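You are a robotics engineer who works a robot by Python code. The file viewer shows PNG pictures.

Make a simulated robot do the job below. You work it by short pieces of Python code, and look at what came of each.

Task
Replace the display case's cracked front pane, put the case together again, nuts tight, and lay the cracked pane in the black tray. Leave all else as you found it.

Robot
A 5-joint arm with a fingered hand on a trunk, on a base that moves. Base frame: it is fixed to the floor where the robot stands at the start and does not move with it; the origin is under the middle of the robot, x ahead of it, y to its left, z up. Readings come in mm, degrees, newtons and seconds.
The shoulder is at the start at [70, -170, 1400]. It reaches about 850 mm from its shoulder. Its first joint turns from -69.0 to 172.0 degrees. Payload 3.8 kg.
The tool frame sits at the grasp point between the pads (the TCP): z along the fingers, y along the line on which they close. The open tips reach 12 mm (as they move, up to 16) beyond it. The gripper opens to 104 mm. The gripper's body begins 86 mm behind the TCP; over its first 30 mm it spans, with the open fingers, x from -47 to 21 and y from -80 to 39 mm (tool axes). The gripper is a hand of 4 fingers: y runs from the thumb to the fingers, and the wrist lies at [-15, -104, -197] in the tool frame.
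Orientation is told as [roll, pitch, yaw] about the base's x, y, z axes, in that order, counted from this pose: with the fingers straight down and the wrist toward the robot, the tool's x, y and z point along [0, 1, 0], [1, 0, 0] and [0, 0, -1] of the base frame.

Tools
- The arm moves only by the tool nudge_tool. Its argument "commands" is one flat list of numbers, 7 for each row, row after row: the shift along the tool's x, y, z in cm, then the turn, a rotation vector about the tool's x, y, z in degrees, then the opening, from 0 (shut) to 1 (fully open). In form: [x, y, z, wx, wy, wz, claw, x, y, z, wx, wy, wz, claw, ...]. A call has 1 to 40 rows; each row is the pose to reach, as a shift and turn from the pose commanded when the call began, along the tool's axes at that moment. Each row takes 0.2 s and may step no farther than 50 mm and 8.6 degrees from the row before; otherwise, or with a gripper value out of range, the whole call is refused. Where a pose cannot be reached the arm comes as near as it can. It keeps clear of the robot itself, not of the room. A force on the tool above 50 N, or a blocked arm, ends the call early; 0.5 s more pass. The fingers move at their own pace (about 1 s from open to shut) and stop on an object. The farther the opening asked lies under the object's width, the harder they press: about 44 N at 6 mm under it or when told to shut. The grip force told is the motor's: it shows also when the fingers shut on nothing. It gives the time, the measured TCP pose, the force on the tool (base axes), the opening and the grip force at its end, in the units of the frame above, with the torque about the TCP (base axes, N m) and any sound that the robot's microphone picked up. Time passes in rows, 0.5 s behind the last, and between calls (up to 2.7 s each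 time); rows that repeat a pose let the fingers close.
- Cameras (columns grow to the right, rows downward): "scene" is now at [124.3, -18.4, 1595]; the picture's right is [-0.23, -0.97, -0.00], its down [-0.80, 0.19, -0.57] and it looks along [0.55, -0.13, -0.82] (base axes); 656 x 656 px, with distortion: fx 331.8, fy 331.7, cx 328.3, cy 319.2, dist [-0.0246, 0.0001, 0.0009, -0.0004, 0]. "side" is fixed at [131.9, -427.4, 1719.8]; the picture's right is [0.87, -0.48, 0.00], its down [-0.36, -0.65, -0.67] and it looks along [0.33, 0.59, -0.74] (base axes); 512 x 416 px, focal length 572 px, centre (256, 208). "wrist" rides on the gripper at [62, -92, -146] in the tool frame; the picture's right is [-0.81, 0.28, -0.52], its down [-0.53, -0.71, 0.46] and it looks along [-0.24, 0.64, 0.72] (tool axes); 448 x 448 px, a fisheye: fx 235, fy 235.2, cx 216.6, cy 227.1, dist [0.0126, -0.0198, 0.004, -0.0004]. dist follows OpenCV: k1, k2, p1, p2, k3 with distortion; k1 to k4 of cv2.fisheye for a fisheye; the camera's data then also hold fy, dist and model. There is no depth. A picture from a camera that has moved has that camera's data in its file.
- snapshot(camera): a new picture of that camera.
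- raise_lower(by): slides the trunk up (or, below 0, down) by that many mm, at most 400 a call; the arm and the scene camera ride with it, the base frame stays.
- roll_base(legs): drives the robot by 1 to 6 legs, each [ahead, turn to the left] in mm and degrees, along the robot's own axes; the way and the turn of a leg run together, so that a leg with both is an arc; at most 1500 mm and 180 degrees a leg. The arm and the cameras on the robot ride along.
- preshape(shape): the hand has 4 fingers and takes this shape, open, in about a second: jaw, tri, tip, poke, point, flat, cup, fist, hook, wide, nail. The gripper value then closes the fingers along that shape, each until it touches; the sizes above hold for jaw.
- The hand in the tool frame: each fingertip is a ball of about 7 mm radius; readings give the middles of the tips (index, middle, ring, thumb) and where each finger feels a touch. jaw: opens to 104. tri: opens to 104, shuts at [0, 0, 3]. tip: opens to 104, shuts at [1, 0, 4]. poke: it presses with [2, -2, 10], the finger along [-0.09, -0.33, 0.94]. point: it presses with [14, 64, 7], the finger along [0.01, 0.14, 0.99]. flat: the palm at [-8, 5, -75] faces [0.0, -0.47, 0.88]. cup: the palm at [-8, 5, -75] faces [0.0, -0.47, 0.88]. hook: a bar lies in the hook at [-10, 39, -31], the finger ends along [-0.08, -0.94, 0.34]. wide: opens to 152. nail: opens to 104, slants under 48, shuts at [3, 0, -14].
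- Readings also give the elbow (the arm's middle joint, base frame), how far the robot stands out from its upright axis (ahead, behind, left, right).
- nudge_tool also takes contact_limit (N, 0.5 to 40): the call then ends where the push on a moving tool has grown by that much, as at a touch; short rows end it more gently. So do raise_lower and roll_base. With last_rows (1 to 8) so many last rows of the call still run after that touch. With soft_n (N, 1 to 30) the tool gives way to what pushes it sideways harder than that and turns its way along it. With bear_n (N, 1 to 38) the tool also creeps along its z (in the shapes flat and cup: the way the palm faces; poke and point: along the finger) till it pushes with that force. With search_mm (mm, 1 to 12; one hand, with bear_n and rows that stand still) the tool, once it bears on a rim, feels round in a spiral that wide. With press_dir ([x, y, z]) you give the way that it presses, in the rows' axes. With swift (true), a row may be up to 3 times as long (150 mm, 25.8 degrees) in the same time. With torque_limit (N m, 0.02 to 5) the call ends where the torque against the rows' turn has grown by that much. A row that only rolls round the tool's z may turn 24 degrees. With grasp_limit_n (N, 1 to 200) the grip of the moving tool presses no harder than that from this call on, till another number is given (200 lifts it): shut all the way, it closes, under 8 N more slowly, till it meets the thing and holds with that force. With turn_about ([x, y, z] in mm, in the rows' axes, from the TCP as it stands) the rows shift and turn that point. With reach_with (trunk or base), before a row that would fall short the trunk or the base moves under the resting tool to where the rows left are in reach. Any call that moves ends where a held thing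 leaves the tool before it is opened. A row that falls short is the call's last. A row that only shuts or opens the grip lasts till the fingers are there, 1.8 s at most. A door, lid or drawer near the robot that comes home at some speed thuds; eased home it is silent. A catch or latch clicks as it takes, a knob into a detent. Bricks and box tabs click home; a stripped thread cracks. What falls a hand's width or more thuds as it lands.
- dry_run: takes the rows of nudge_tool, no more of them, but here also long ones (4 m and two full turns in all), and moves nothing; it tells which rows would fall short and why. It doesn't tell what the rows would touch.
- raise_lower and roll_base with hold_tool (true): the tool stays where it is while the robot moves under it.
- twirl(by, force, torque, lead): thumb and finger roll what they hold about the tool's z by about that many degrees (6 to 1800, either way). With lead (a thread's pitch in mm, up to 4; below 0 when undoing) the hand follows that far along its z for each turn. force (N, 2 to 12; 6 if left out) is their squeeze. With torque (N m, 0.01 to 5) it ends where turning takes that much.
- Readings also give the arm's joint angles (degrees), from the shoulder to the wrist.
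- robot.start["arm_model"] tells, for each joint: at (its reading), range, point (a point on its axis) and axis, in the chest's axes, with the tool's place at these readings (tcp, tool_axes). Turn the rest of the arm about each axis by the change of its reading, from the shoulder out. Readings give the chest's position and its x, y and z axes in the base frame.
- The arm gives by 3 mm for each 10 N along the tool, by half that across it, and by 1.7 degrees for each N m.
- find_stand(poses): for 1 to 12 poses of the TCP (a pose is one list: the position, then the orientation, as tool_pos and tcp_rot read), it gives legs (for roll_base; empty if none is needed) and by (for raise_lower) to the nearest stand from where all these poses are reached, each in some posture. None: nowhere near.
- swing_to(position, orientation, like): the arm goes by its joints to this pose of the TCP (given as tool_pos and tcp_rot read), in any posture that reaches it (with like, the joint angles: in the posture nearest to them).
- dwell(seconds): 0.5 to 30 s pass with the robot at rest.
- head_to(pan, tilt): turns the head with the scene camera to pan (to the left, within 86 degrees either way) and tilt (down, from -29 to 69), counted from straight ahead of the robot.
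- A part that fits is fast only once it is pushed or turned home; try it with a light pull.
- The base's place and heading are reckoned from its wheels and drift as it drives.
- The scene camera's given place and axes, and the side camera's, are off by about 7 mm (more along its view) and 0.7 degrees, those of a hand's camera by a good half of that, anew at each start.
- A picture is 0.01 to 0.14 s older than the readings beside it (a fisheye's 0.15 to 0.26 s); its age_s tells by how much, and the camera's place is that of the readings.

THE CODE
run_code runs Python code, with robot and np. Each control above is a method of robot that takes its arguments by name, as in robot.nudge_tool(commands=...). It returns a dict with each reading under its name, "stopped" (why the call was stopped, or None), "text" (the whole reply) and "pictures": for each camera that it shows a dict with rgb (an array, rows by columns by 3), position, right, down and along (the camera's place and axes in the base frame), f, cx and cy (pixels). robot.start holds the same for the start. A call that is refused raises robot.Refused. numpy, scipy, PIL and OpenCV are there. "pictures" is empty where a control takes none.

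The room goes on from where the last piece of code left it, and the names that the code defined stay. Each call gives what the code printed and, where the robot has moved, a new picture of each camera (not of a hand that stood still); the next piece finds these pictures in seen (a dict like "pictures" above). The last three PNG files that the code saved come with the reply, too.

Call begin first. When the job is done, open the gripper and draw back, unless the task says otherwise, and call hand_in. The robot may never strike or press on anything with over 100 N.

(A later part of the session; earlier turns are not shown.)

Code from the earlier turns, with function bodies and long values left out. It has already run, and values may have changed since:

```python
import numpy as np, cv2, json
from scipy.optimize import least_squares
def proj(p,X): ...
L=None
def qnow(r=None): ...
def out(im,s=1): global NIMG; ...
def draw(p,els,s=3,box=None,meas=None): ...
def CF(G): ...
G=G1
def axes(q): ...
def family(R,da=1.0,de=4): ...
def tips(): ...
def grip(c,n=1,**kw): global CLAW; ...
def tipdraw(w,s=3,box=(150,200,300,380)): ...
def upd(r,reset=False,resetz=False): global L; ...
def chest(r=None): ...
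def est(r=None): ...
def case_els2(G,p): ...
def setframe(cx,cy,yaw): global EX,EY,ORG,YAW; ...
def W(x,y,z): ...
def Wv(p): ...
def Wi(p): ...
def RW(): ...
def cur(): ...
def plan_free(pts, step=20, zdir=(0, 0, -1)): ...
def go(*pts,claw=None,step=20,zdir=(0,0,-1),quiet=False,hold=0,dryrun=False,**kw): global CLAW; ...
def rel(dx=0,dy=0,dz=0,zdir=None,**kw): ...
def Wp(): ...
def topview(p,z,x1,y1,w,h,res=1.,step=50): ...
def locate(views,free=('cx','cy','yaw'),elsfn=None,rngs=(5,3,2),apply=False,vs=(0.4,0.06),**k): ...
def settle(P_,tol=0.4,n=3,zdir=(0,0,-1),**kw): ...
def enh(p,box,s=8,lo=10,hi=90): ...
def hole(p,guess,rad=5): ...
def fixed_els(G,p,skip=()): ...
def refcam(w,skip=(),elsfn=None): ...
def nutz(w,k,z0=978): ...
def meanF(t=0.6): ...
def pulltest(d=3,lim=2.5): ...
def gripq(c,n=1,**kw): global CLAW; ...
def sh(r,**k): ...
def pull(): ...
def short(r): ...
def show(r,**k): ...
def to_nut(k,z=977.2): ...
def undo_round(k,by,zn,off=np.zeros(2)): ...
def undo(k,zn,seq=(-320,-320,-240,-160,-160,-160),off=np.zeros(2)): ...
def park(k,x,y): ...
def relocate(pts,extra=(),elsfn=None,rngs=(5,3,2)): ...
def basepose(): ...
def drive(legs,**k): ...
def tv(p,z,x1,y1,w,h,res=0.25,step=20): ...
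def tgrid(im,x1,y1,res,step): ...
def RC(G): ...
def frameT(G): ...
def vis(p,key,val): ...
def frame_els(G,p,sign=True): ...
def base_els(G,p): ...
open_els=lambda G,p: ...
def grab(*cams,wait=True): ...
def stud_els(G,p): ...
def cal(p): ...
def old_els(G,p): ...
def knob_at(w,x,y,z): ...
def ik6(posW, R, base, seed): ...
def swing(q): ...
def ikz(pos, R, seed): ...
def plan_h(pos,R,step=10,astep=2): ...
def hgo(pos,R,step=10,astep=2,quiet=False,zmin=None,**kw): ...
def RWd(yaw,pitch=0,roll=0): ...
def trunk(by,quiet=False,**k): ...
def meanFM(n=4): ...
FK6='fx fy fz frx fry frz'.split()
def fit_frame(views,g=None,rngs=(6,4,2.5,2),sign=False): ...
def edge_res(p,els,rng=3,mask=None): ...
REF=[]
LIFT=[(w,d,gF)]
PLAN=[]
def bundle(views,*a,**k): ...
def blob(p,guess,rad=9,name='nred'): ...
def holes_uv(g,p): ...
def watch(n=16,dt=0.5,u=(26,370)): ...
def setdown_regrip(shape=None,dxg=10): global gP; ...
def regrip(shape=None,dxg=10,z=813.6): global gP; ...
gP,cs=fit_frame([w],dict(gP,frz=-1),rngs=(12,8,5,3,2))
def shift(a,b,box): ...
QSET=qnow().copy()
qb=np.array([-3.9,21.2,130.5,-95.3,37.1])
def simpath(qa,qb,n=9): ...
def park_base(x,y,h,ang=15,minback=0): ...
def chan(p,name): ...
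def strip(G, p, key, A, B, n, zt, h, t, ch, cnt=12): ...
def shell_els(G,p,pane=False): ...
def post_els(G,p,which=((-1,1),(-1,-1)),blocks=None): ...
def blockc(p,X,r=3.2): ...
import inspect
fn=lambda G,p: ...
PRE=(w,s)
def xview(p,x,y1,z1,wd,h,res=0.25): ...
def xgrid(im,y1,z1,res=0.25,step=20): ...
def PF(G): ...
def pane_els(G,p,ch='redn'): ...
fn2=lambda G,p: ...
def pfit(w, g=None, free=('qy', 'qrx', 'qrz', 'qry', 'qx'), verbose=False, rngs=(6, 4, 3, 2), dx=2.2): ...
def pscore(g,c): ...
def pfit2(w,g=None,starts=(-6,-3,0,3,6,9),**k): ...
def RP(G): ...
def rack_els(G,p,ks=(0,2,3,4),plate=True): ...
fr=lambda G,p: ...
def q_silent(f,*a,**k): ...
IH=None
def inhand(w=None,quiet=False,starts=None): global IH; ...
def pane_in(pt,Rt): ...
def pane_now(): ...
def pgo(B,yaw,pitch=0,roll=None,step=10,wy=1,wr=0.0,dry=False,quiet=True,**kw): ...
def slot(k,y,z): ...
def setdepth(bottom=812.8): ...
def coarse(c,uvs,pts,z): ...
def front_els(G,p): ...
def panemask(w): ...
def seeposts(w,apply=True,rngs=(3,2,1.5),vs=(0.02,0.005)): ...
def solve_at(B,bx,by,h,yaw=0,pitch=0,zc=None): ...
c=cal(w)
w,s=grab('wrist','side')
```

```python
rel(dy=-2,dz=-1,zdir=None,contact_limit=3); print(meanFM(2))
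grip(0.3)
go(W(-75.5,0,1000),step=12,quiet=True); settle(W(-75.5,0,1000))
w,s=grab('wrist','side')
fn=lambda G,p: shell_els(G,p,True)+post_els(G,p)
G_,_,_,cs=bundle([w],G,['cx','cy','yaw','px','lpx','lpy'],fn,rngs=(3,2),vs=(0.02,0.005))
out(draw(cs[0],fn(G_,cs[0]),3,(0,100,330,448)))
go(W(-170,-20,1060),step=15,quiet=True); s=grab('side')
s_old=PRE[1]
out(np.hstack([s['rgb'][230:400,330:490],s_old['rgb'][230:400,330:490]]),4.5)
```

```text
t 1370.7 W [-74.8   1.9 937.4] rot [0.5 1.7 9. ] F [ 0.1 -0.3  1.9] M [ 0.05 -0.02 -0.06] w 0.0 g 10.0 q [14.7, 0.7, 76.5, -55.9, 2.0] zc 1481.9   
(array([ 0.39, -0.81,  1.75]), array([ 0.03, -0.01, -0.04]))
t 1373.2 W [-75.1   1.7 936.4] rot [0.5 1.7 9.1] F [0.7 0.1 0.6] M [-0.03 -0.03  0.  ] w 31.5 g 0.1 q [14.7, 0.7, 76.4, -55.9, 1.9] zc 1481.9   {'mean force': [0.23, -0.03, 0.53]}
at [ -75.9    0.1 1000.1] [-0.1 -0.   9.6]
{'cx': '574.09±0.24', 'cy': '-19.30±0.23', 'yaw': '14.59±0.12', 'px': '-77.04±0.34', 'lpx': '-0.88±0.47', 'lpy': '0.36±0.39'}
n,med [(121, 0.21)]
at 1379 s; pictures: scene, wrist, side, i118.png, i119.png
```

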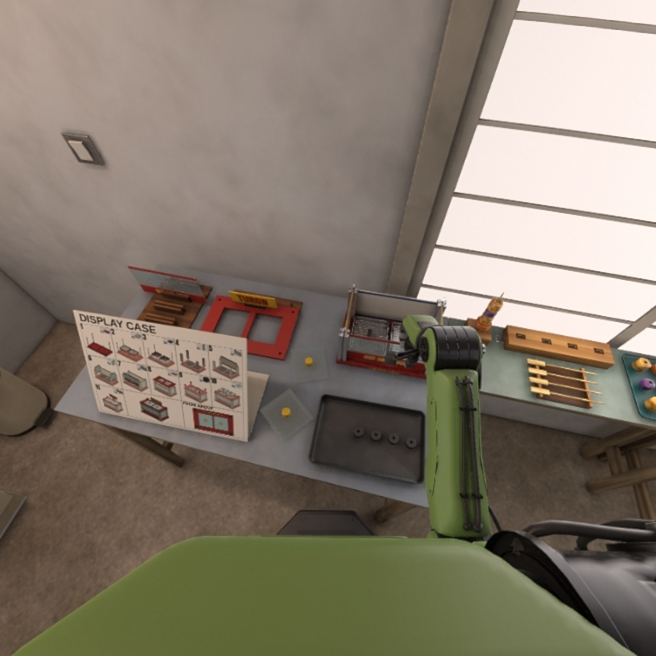

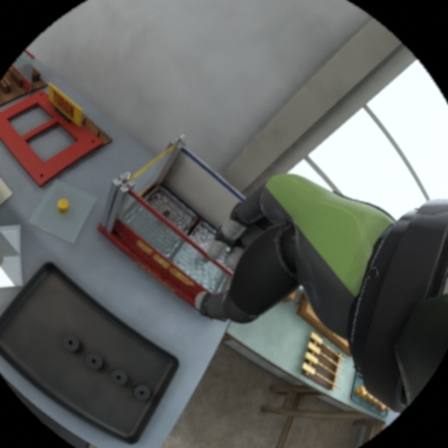

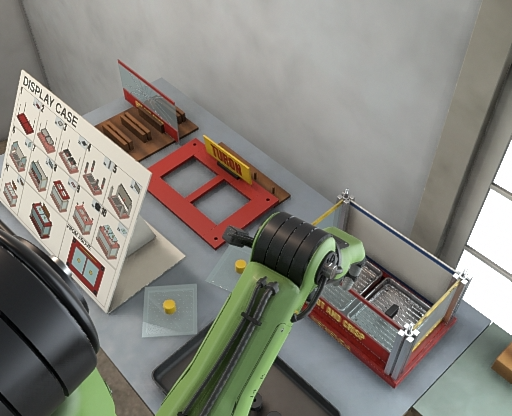

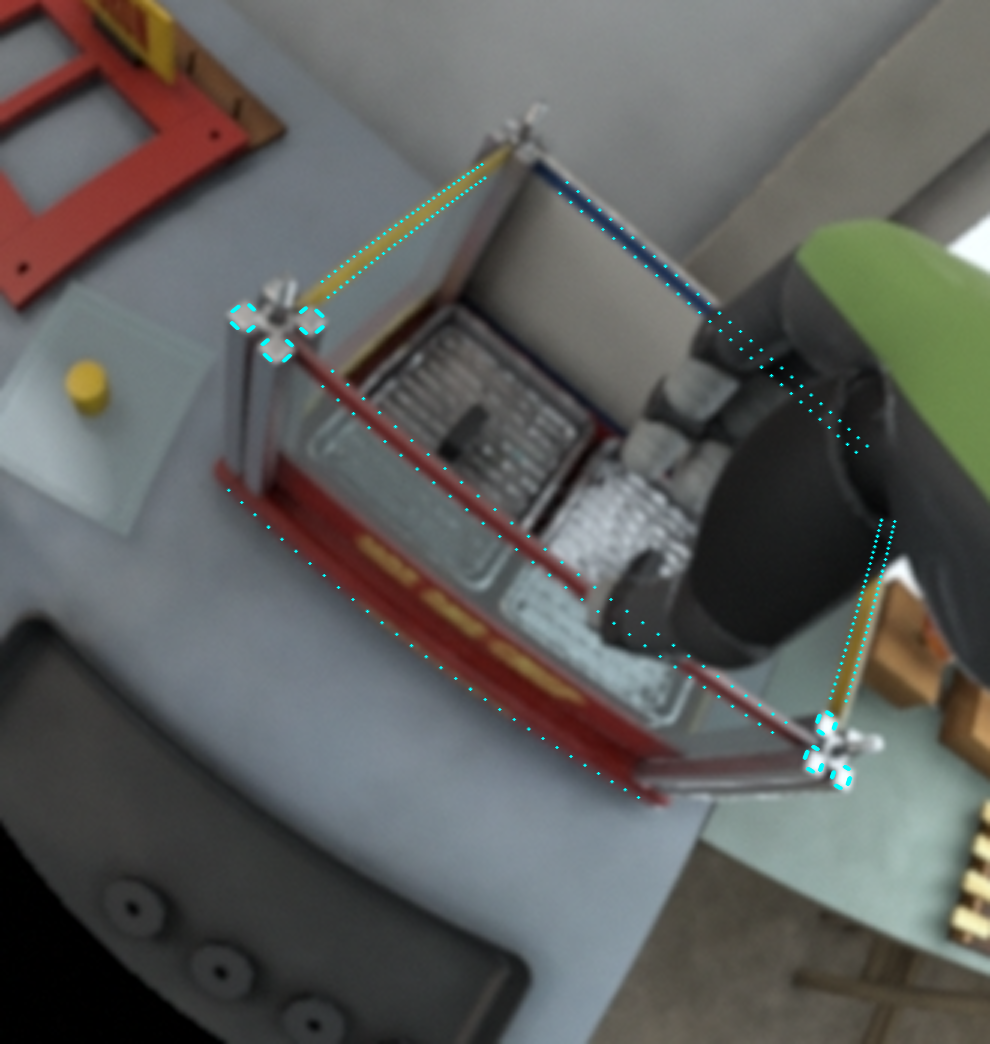

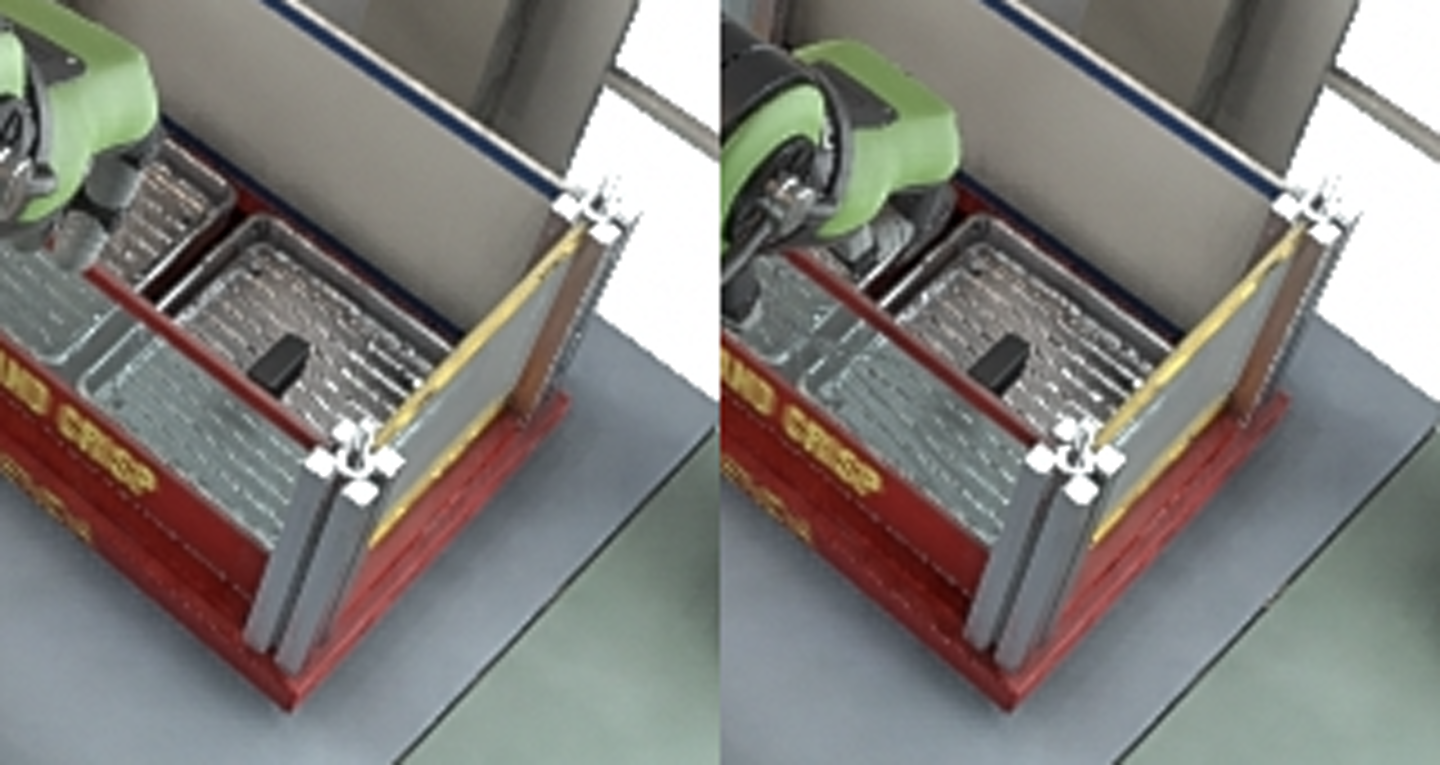

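```python
setframe(G_['cx'],G_['cy'],G_['yaw'])
print({k:round(float(gP[k]),2) for k in ('cx','cy','yaw','fx','fy','fz','frx','fry','frz')})
print(PLAN,QSET,qb,type(REF),type(LIFT))
```

```text
{'cx': 592.13, 'cy': -11.44, 'yaw': 15.22, 'fx': -17.66, 'fy': 434.54, 'fz': -146.67, 'frx': -0.21, 'fry': -1.31, 'frz': -0.33}
[(47, 9.136363636363637, 70, 89.72954545454546), (54, 6.068181818181818, 145, 89.43977272727273), (61, 2.795454545454545, 225, 89.13068181818181), (68, -1.0909090909090917, 320, 88.76363636363637), (75, -6.0, 440, 88.3)] [-53.8  92.4  89.5  10.   76.5] [ -3.9  21.2 130.5 -95.3  37.1] <class 'list'> <class 'list'>
at 1379 s; pictures: none, as the robot has not moved
```

```python
go(W(-110,0,1200),step=25)
park_base(-589,215,0,ang=35)
vs=[]
for P_ in [(-75,45,1100),(-75,20,1030)]:
    go(W(*P_),quiet=True); vs.append(grab('wrist'))
G['px']=-76.5
fn=lambda G,p: shell_els(G,p,True)+post_els(G,p)
G_,cs=locate(vs,elsfn=fn,rngs=(7,5,3,2),apply=True)
print(basepose())
out(draw(cs[-1],fn(G,cs[-1]),3,(0,100,330,448)))
```

```text
t 1381.3 W [-110.7   -0.5 1200.3] rot [0.3 0.1 9.5] F [ 0.  -0.7  0.9] M [-0.02  0.01 -0.04] w 31.5 g 0.0 q [24.5, 0.5, 119.5, -107.1, 1.2] zc 1482.8   
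legs [[0.0, -45.7], [-94.1, 0.0], [0.0, 70.0], [185.3, 0.0], [0.0, -35.0]]
t 1390.6 W [ -57.3   73.4 1199.5] rot [ 0.3 -0.   0.5] F [0.3 0.5 1.2] M [ 0.01 -0.02 -0.01] w 31.5 g 0.1 q [24.3, 0.4, 119.5, -106.8, 1.2] zc 1481.8   
   base (array([-594.4,  215.9]), np.float64(1.54), np.float64(1482.5))
{'cx': '573.12±0.39', 'cy': '-23.57±0.41', 'yaw': '14.58±0.09'}
n,med [(105, 0.25), (106, 0.19)]
shift in case frame [-2.01 -3.89] dyaw -0.01
(array([-592.4,  219.5]), np.float64(1.56), np.float64(1482.5))
at 1394 s; pictures: scene, wrist, side, i120.png
```

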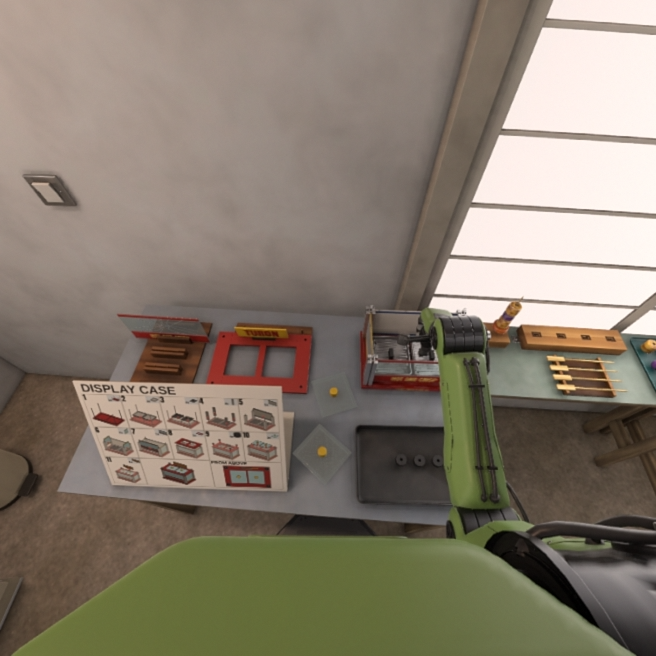

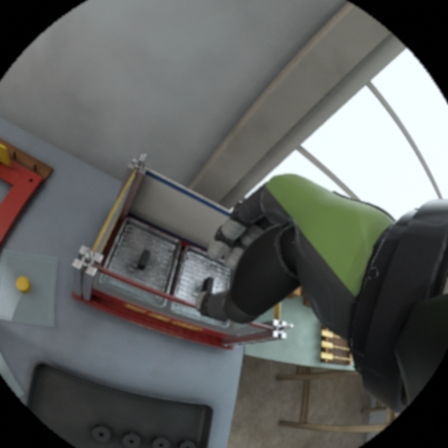

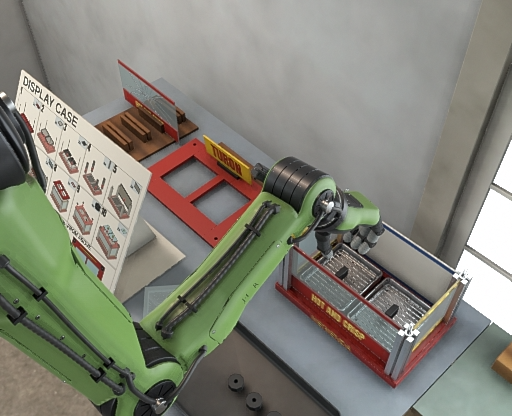

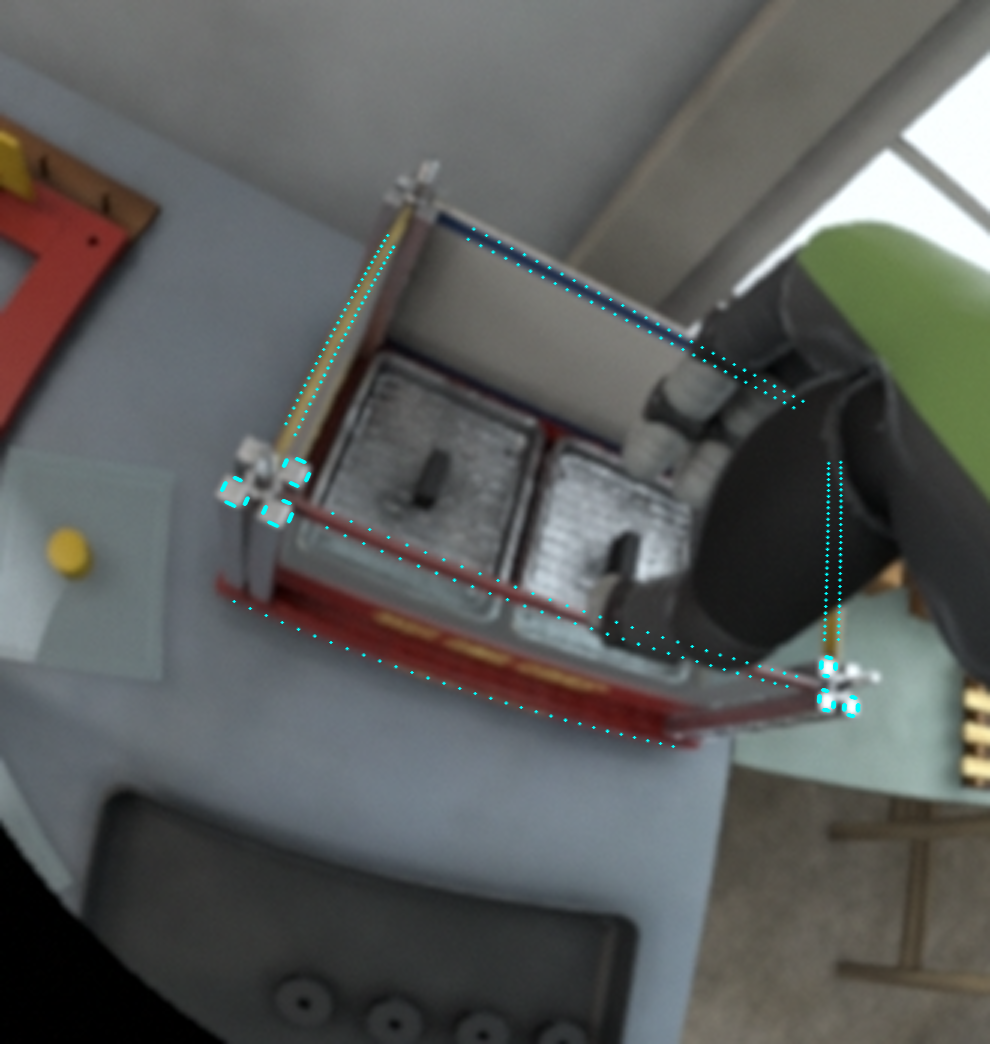

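```python
go(W(-110,10,1104),W(-170,-50,1104),step=20)
print(qnow()); simpath(qnow(),QSET)
```

```text
t 1396.8 W [-169.9  -50.2 1102.9] rot [  0.2  -0.1 -30.9] F [-1.  -0.5  0.4] M [ 0.05 -0.   -0.01] w 31.5 g 0.0 q [-4.8, 23.2, 131.2, -96.1, 40.9] zc 1481.8   
[ -4.8  23.2 131.2 -96.1  40.9]
[-170.  -50. 1103.] [-511.  -81. 1169.] [-268.  -10. 1300.] [-217.   50. 1250.]
[-167. -102. 1079.] [-539. -128. 1194.] [-275.  -45. 1266.] [-224.   11. 1212.]
[-168. -149. 1060.] [-559. -170. 1227.] [-287.  -84. 1238.] [-237.  -30. 1182.]
[-172. -189. 1048.] [-571. -206. 1267.] [-302. -126. 1219.] [-255.  -71. 1160.]
[-177. -222. 1040.] [-573. -237. 1310.] [-315. -170. 1208.] [-275. -110. 1148.]
[-185. -247. 1036.] [-564. -260. 1355.] [-325. -212. 1207.] [-294. -148. 1146.]
[-194. -262. 1035.] [-545. -277. 1398.] [-329. -252. 1213.] [-311. -183. 1152.]
[-204. -270. 1037.] [-516. -285. 1436.] [-325. -286. 1225.] [-321. -214. 1166.]
[-216. -270. 1041.] [-480. -286. 1467.] [-310. -314. 1239.] [-324. -238. 1186.]
at 1397 s; pictures: scene, wrist, side
```

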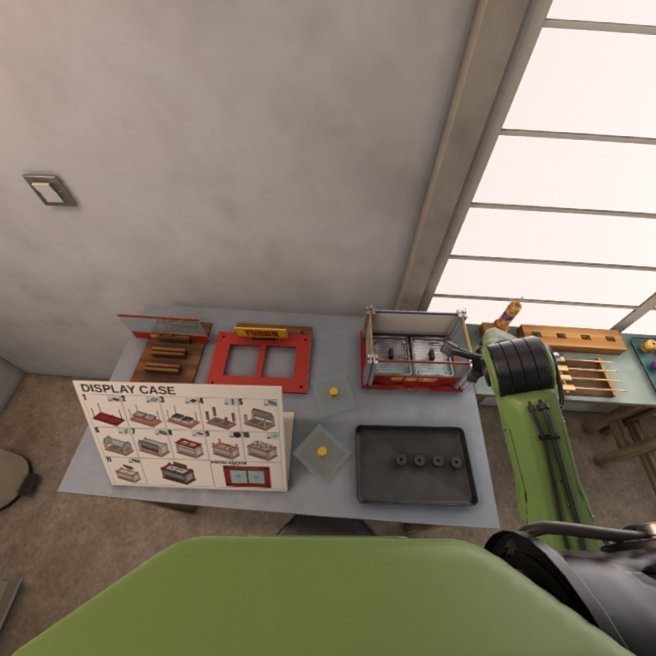

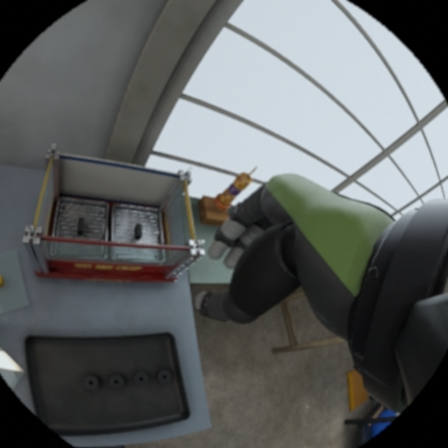

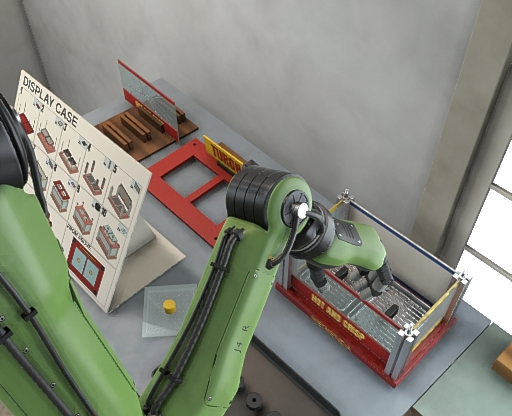

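```python
swing(QSET)
show(robot.preshape(shape='tri')); grip(0.42)
drive([[0,40-basepose()[1]]])
w,s=grab('wrist','side')
G_,cs=locate([w],elsfn=fn,rngs=(7,5,3,2),apply=False)
out(draw(cs[-1],fn(G_,cs[-1]),2.5))
print(basepose(), Wp())
```

```text
t 1399.8 W [-214.7 -270.2 1041.5] rot [-2.   0.1 19.9] F [ 0.1 -0.   0.3] M [ 0.04 -0.    0.02] w 31.5 g 0.1 q [-53.7, 92.4, 89.5, 9.9, 76.4] zc 1482.5   
t 1400.7 W [-215.  -270.4 1041.2] rot [-2.1  0.2 19.9] F [-0.2 -0.5 -0.3] M [ 0.    0.   -0.02] w 102.4 g 0.0 q [-53.7, 92.4, 89.5, 9.8, 76.4] zc 1481.1   
t 1402.2 W [-215.  -270.2 1041. ] rot [-2.1  0.1 19.9] F [0.6 0.  0.8] M [ 0.01 -0.01 -0.01] w 43.0 g 0.1 q [-53.7, 92.4, 89.5, 9.8, 76.4] zc 1481.1   {'mean force': [-0.06, 0.04, -0.02]}
t 1404.8 W [   6.6   71.4 1041.2] rot [-2.2  0.2 58.2] F [ 0.3 -0.6 -0.9] M [-0.02 -0.01 -0.02] w 43.9 g 0.0 q [-53.7, 92.4, 89.6, 9.6, 76.4] zc 1483.9   
   base (array([-593.5,  220.9]), np.float64(39.93), np.float64(1482.0))
{'cx': '573.64±0.50', 'cy': '-20.09±0.56', 'yaw': '14.73±0.13'}
n,med [(92, 0.19)]
shift in case frame [1.37 3.24] dyaw 0.15
(array([-593.6,  220.7]), np.float64(39.92), np.float64(1482.2)) [   6.54   71.04 1041.3 ]
at 1405 s; pictures: scene, wrist, side, i121.png
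```

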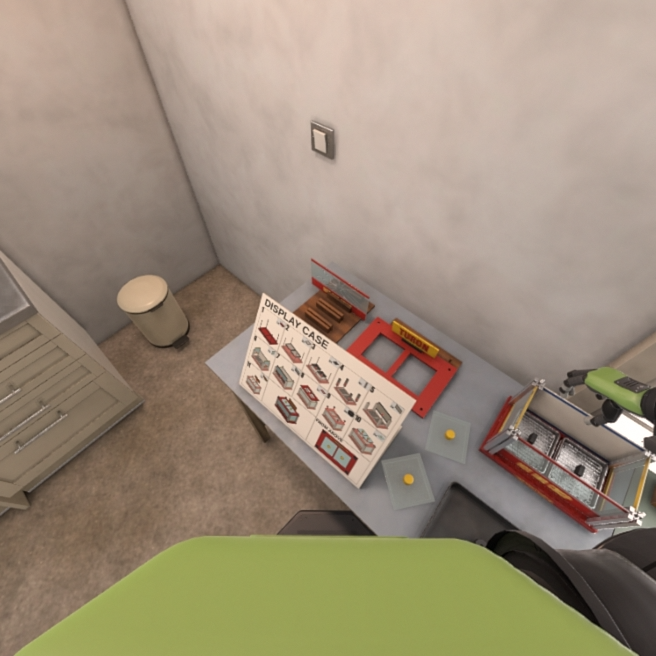

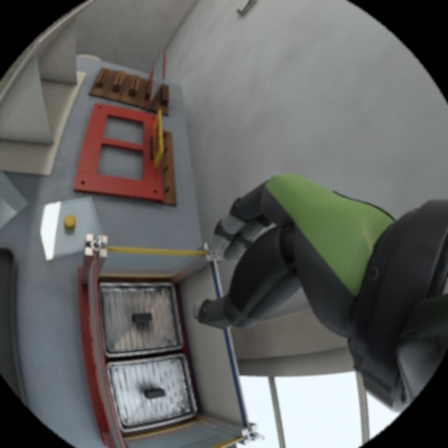

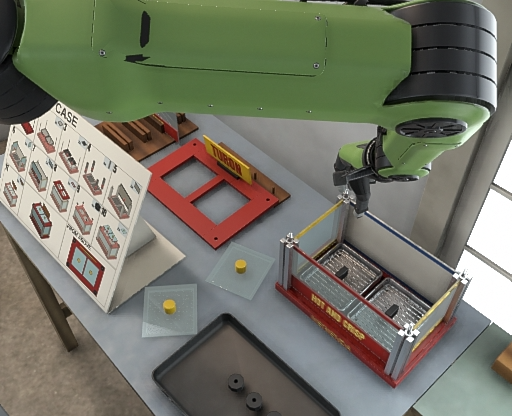

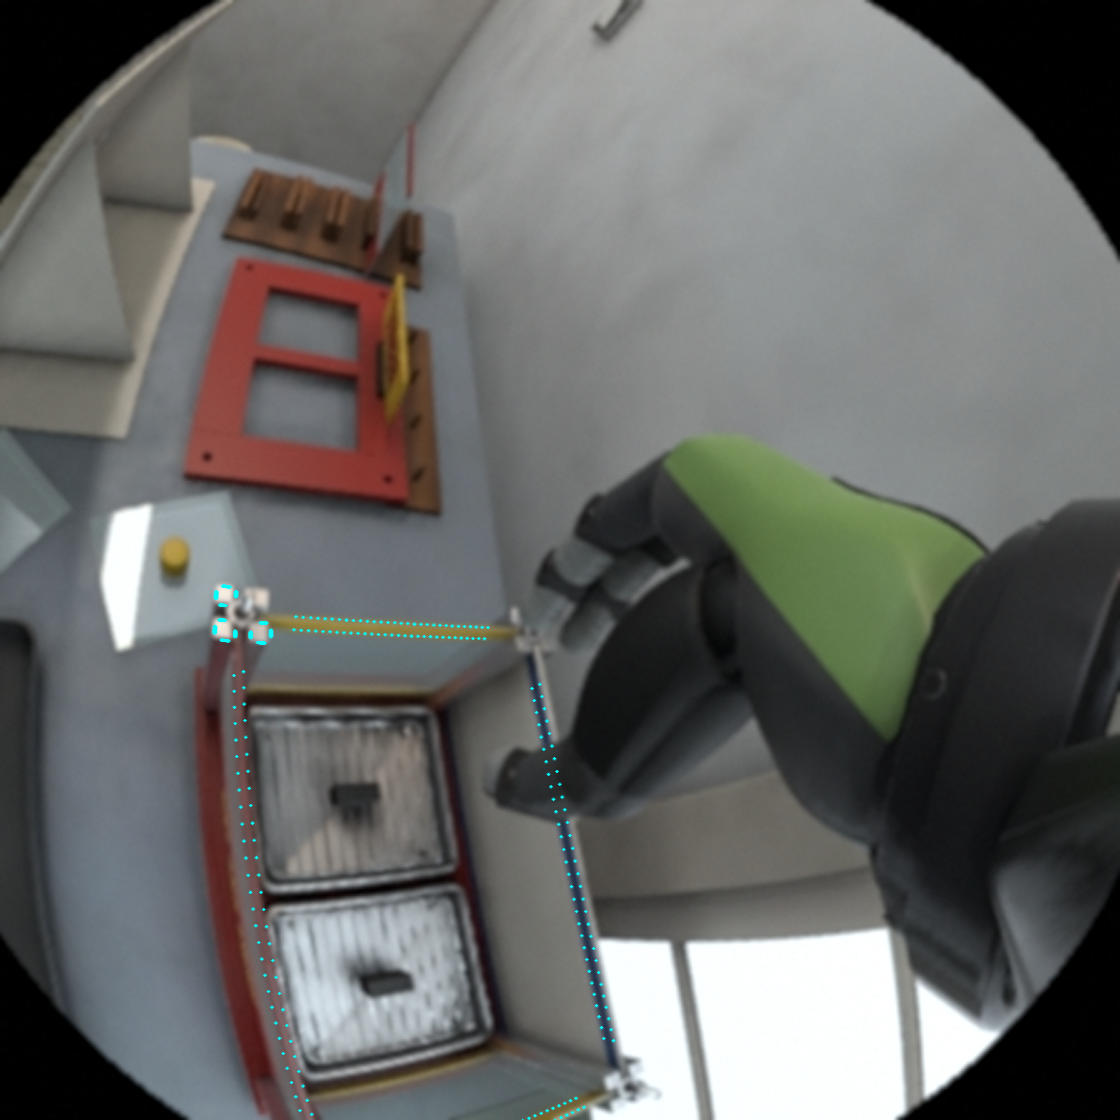

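```python
setframe(G_['cx'],G_['cy'],G_['yaw'])
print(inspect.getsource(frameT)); print(FK6)
print(len(REF),[type(a) for a in REF]); print(len(LIFT),[type(a) for a in LIFT])
def desc(a):
    if isinstance(a,dict): return (a['cam'],a['L']['time_s'],np.round(a['L']['tool_pos'],1).tolist())
    if isinstance(a,(list,tuple)): return [desc(b) for b in a]
    return a
print(desc(REF)); print(desc(LIFT))
```

```text
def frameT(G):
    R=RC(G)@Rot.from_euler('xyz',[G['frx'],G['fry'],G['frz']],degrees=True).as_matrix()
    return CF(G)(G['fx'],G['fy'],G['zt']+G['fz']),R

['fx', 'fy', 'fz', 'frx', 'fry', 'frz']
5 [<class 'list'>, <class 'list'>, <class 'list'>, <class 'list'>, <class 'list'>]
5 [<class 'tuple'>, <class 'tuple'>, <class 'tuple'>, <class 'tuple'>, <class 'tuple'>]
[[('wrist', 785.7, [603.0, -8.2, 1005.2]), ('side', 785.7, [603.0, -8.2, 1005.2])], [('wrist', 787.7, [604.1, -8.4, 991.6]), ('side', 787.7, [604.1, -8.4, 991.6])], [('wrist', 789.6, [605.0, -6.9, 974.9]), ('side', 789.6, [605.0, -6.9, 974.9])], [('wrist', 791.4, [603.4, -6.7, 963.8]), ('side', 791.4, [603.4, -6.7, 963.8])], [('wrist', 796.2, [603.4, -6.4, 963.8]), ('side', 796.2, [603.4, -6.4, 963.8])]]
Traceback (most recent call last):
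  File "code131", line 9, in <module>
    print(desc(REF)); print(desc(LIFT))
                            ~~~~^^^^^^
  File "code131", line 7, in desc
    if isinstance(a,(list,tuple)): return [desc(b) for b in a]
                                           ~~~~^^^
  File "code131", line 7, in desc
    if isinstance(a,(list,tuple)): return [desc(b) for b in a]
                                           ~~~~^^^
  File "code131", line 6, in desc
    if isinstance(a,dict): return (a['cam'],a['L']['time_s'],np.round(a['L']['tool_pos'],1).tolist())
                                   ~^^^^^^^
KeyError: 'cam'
at 1405 s; pictures: none, as the robot has not moved
```

```python
for t in LIFT:
    print([ (a.get('cam','G'),np.round(a['L']['tool_pos'],1).tolist() if 'L' in a else np.round([a[k] for k in FK6],2).tolist()) if isinstance(a,dict) else a for a in t])
def side_of(t): return [a for a in t if isinstance(a,dict) and a.get('cam')=='side'][0]
def wrist_of(t): return [a for a in t if isinstance(a,dict) and a.get('cam')=='wrist'][0]
ims=[side_of(REF[3])]+[side_of(t) for t in LIFT]
out(np.vstack([np.hstack([p['rgb'][130:370,260:500] for p in ims[i:i+3]]) for i in (0,3)]),2.2)
ims=[wrist_of(REF[3])]+[wrist_of(t) for t in LIFT]
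out(np.vstack([np.hstack([p['rgb'][100:448,0:300] for p in ims[i:i+3]]) for i in (0,3)]),1.7)
```

```text
[('wrist', [603.9, -7.2, 978.0]), ('side', [604.1, -7.1, 978.0]), ('G', [0.87, -0.97, 12.9, -0.31, 0.05, 0.16])]
[('wrist', [604.0, -7.8, 982.0]), ('side', [604.0, -7.8, 982.0]), ('G', [-0.24, -0.59, 17.71, -0.33, -0.17, 0.16])]
[('wrist', [603.3, -8.1, 986.1]), ('side', [603.3, -8.1, 986.1]), ('G', [0.12, -1.18, 23.35, -0.2, -0.72, -0.29])]
[('wrist', [604.9, -8.1, 993.5]), ('side', [604.9, -8.1, 993.5]), ('G', [1.19, -0.9, 29.48, -0.56, -0.45, -1.03])]
[('wrist', [604.5, -7.0, 1008.3]), ('side', [604.5, -7.0, 1008.3]), ('G', [2.11, -0.54, 44.14, -0.08, 1.72, 0.08])]
at 1405 s; pictures: i122.png, i123.png
```

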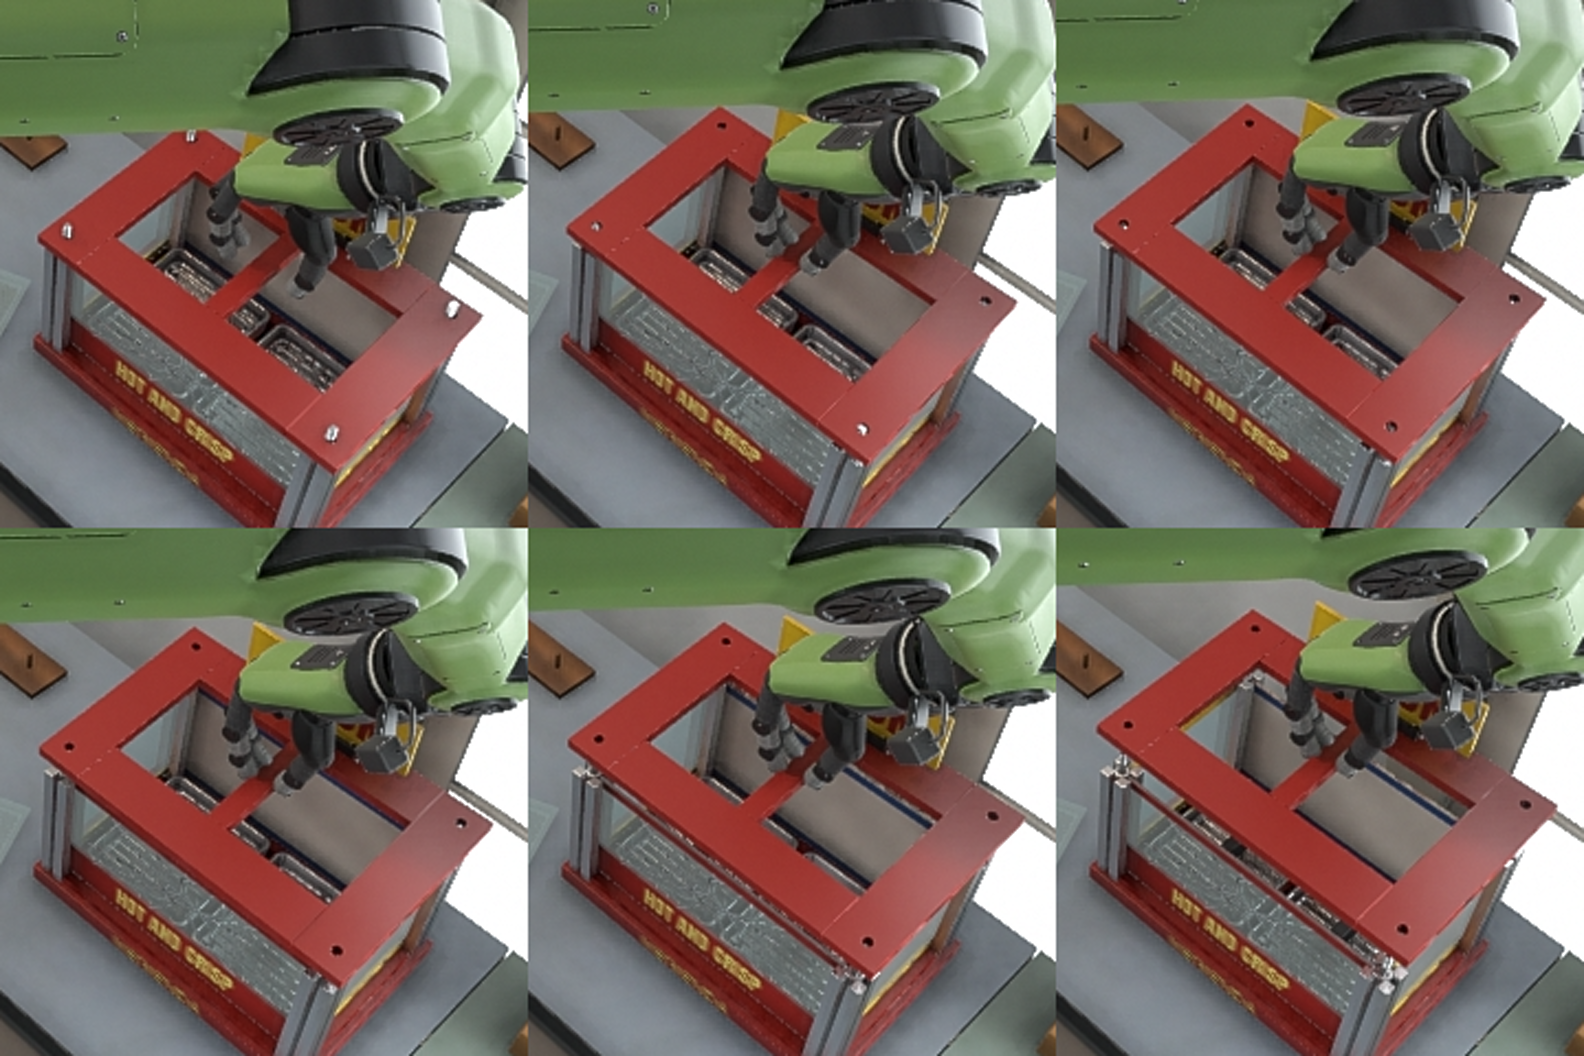

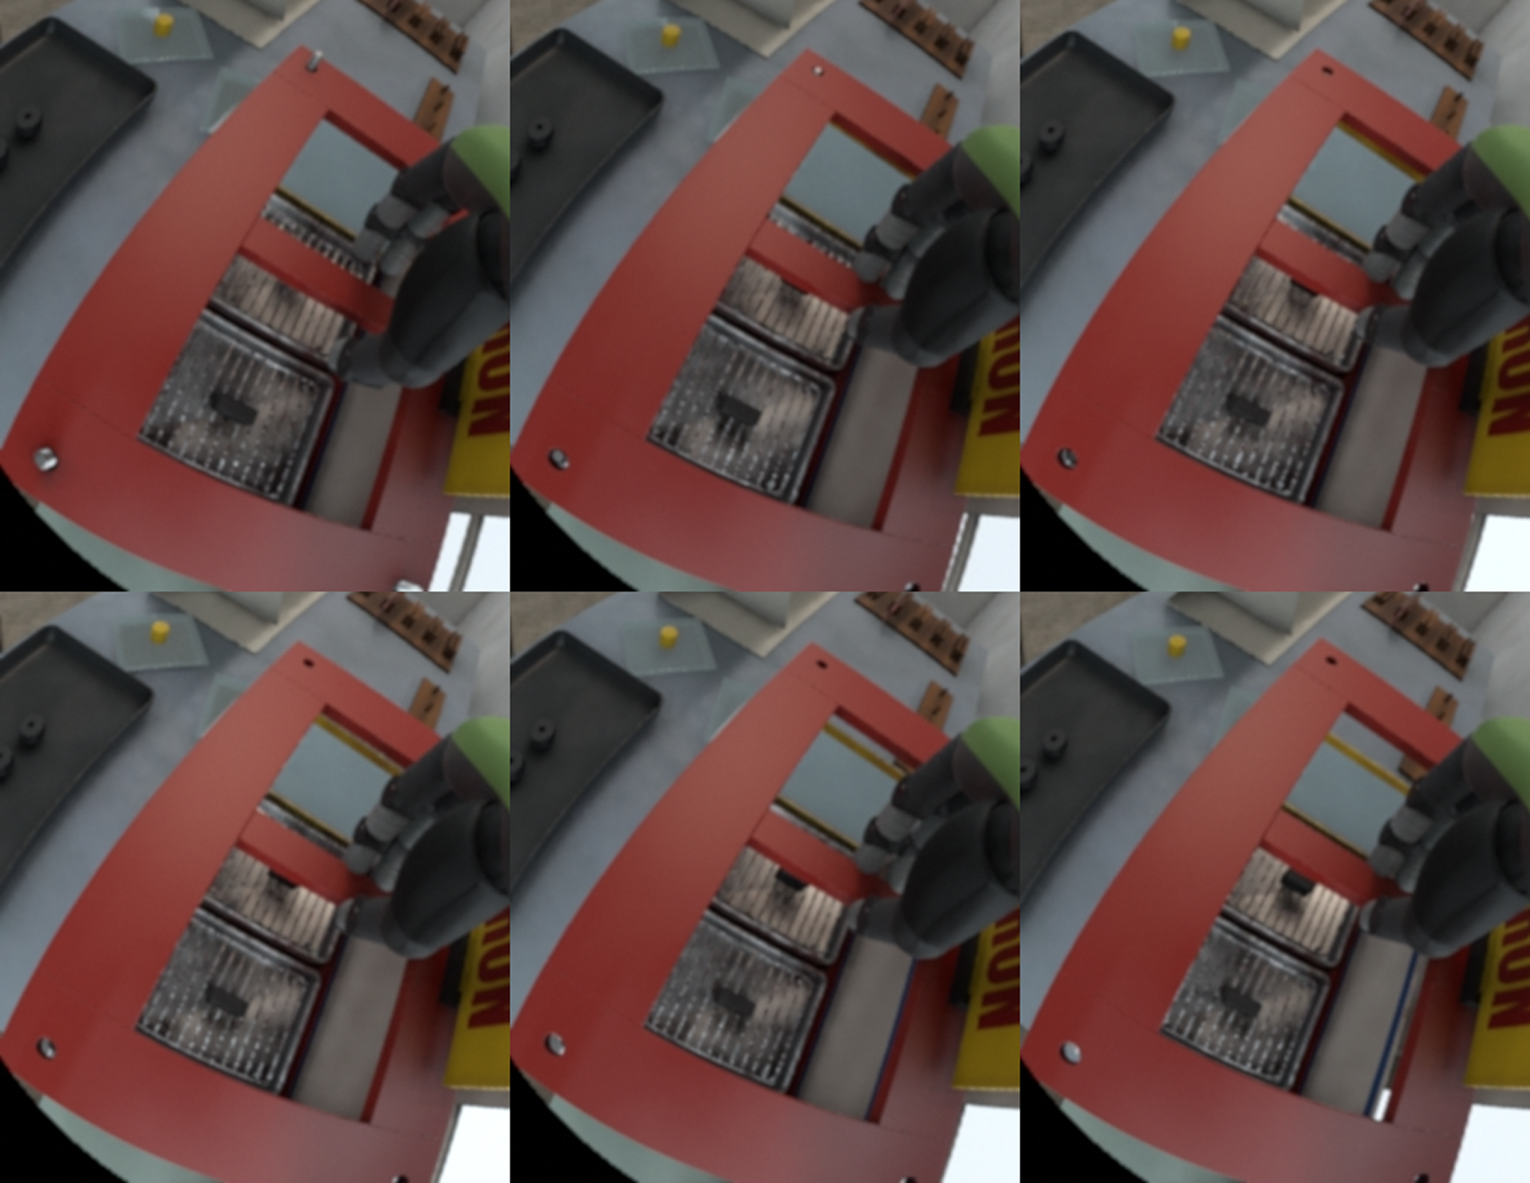

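```python
def side_holes(s,g,show_=False):
    c=cal(s); o,R=frameT(g); U=[]
    for x,y in ((-75,-125),(-75,125),(75,-125),(75,125)):
        u=proj(c,o+R@np.array([x,y,0])); U.append(blob(c,u,4))
    return c,np.array(U)
def side_pose(s,g,z=None,tilt=None):
    c,U=side_holes(s,g); P=np.array(((-75,-125),(-75,125),(75,-125),(75,125)),float)
    def f(v):
        g2=dict(g); g2.update(fx=v[0],fy=v[1],frz=v[2])
        if z is not None: g2['fz']=z
        if tilt is not None: g2['frx'],g2['fry']=tilt
        o,R=frameT(g2); return (proj(c,o+np.c_[P,0*P[:,0]]@R.T)-U).ravel()
    o=least_squares(f,[g['fx'],g['fy'],g['frz']]); print('  side x,y,yaw',o.x.round(2),'res',o.fun.round(1)); return o.x
for t in LIFT:
    g=dict(t[2]); g.update(cx=G['cx'],cy=G['cy'],yaw=G['yaw']); side_pose(side_of(t),g)
drive([[0,75-basepose()[1]]])
w,s=grab('wrist','side')
gP.update(cx=G['cx'],cy=G['cy'],yaw=G['yaw'])
gP,cs=fit_frame([w],gP,rngs=(10,8,5,3,2)); g2,cs2=fit_frame([s],gP,rngs=(5,3,2))
out(draw(cs[0],frame_els(gP,cs[0],False),2.5))
```

```text
side x,y,yaw [-0.43 -1.08 -0.01] res [ 0.3 -0.6 -0.2 -0.6  0.1  0.5 -0.2  0.9]
  side x,y,yaw [-2.12 -1.56  0.02] res [ 0.4 -0.4 -0.5 -0.8  0.3  0.4 -0.2  0.8]
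  side x,y,yaw [-1.59 -1.89 -0.32] res [ 0.3 -0.  -0.5 -0.6  0.4  0.2 -0.2  0.2]
  side x,y,yaw [ 0.54 -1.31 -0.46] res [ 0.2  0.1 -0.3 -0.3  0.2  0.2 -0.1 -0.1]
  side x,y,yaw [ 0.92 -1.59  0.03] res [ 0.4 -0.5 -0.4 -0.6  0.1  0.6 -0.2  0.7]
t 1407.6 W [ -15.8  440.8 1041.5] rot [-2.1  0.1 93.3] F [ 0.  -0.7  0. ] M [-0.01  0.01 -0.02] w 43.9 g 0.0 q [-53.7, 92.4, 89.6, 9.6, 76.4] zc 1483.2   
   base (array([-594. ,  219.4]), np.float64(74.97), np.float64(1482.4))
frame [ -20.88  437.92 -143.63   -0.07   -1.37    0.15] tool [ -15.9  440.8 1041.6]
frame [ -12.27  441.98 -157.05    0.1    -3.2    -0.53] tool [ -15.9  440.8 1041.6]
at 1408 s; pictures: scene, wrist, side, i124.png
```

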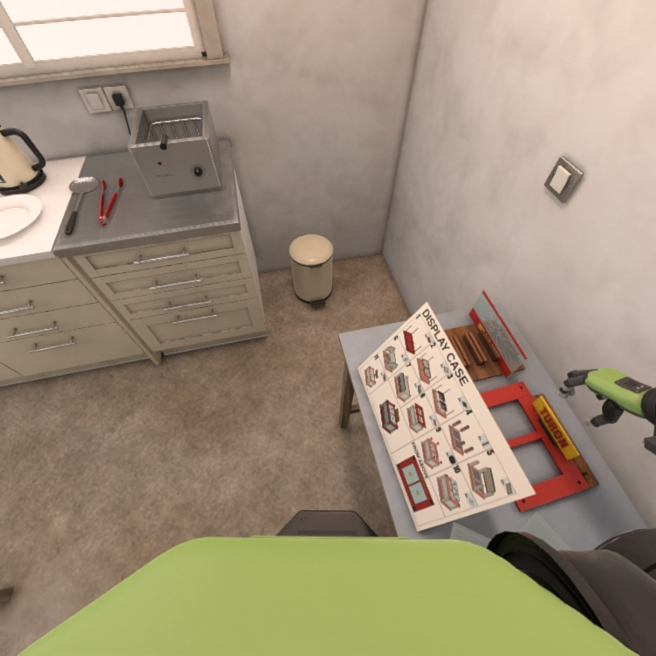

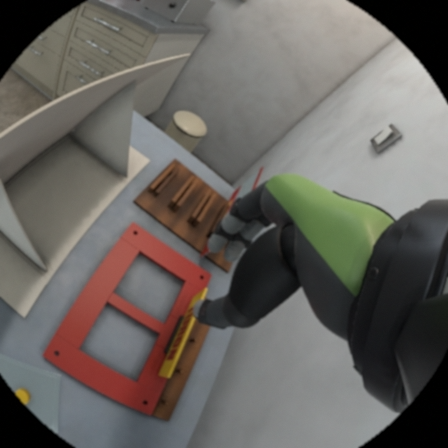

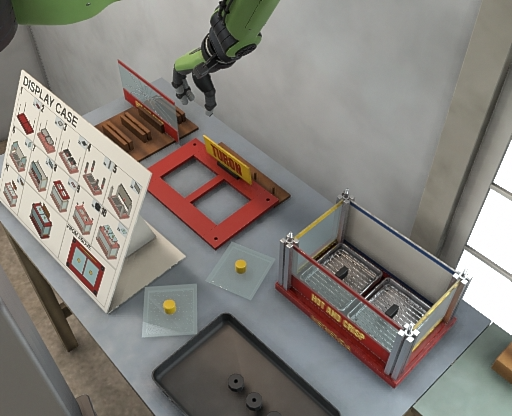

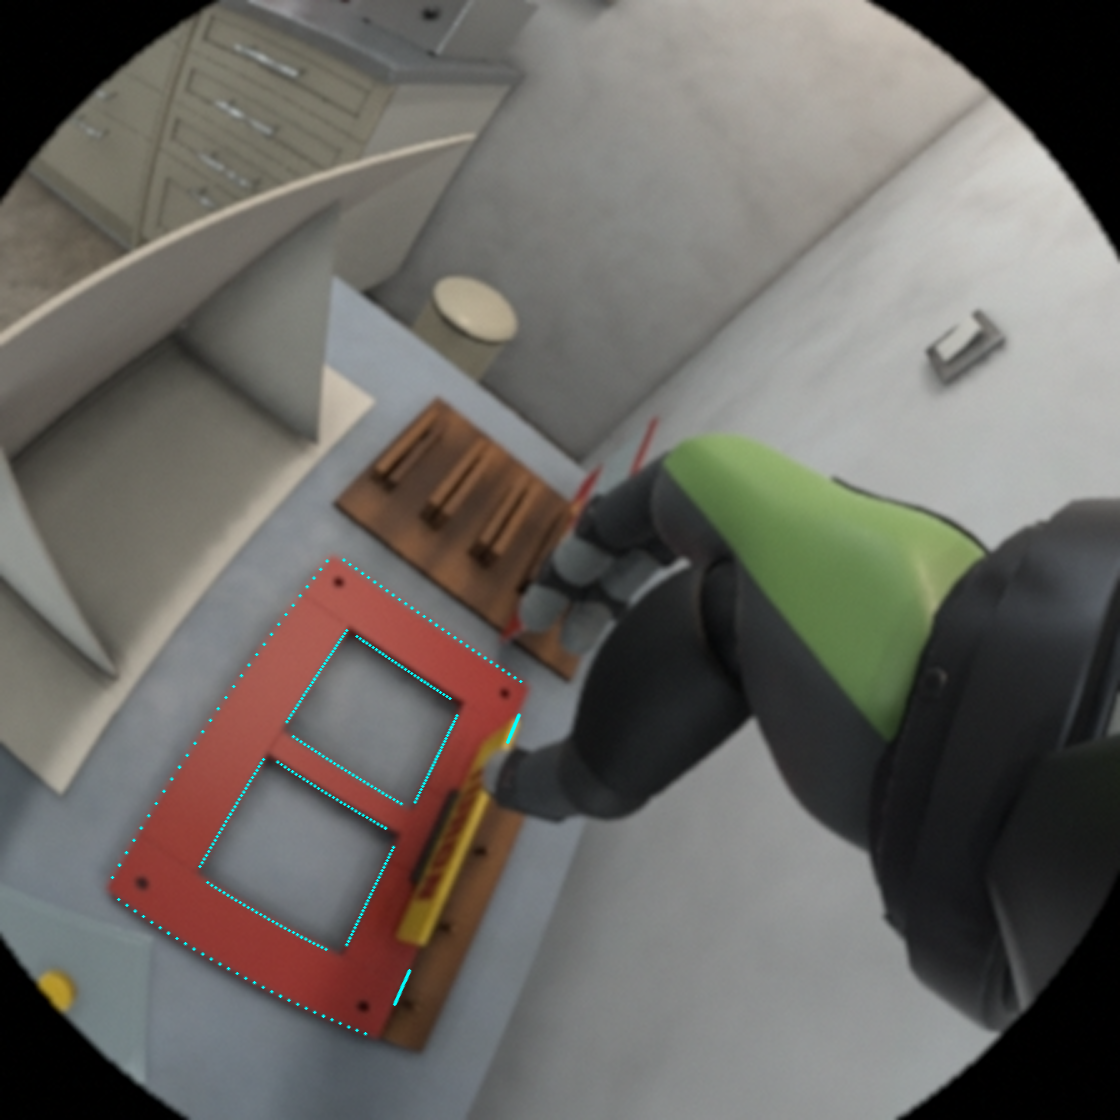

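```python
hgo(W(gP['fx']+10,gP['fy']+0.8,0),RWd(90+gP['frz'],pitch=-1.8),step=5,astep=1)
trunk(900-Wp()[2])
w=grab('wrist'); gP,cs=fit_frame([w],gP,rngs=(8,5,3,2))
hgo(W(gP['fx']+10,gP['fy']+0.8,0),RWd(90+gP['frz'],pitch=-1.8),step=4,astep=1)
regrip(z=813.6)
w,s=grab('wrist','side'); gP,cs=fit_frame([w],gP,rngs=(5,3,2)); print(meanFM(2))
out(draw(cs[0],frame_els(gP,cs[0],False),2.5))
```

```text
t 1409.2 W [ -10.9  439.  1040. ] rot [-2.   0.1 90.1] F [0.1 0.3 0.3] M [-0.01 -0.01 -0.02] w 43.9 g 0.1 q [-53.5, 91.7, 89.5, 8.0, 78.4] zc 1483.6   
t 1411.4 W [-10.9 439.6 900.9] rot [-2.   0.1 90.2] F [ 0.7 -0.6  0.4] M [ 0.01  0.01 -0.01] w 43.9 g 0.0 q [-53.5, 91.8, 89.5, 8.0, 78.4] zc 1343.8   
frame [ -20.82  437.33 -145.6    -0.29   -1.09    0.03] tool [-11.1 438.7 900.2]
t 1412.3 W [-10.7 438.8 900.9] rot [-1.5  0.  90. ] F [ 0.5 -0.7 -0.4] M [ 0.02 -0.01  0.  ] w 43.9 g 0.1 q [-53.5, 91.7, 89.1, 8.7, 78.7] zc 1342.6   
frame [ -20.09  437.15 -146.18   -0.33   -1.16    0.18] tool [-11.  437.9 835.1]
t 1416.9 W [-10.4 438.1 813.8] rot [-1.6 -0.  90. ] F [0.3 0.  0.1] M [0.01 0.02 0.01] w 43.9 g 0.1 q [-53.4, 91.5, 89.1, 8.7, 78.5] zc 1257.0   
frame [ -20.32  436.34 -147.09   -0.3    -1.3     0.2 ] tool [-10.4 438.  813.9]
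(array([ 0.02, -0.26, -0.02]), array([ 0.01, -0.01,  0.01]))
at 1418 s; pictures: scene, wrist, side, i125.png
```

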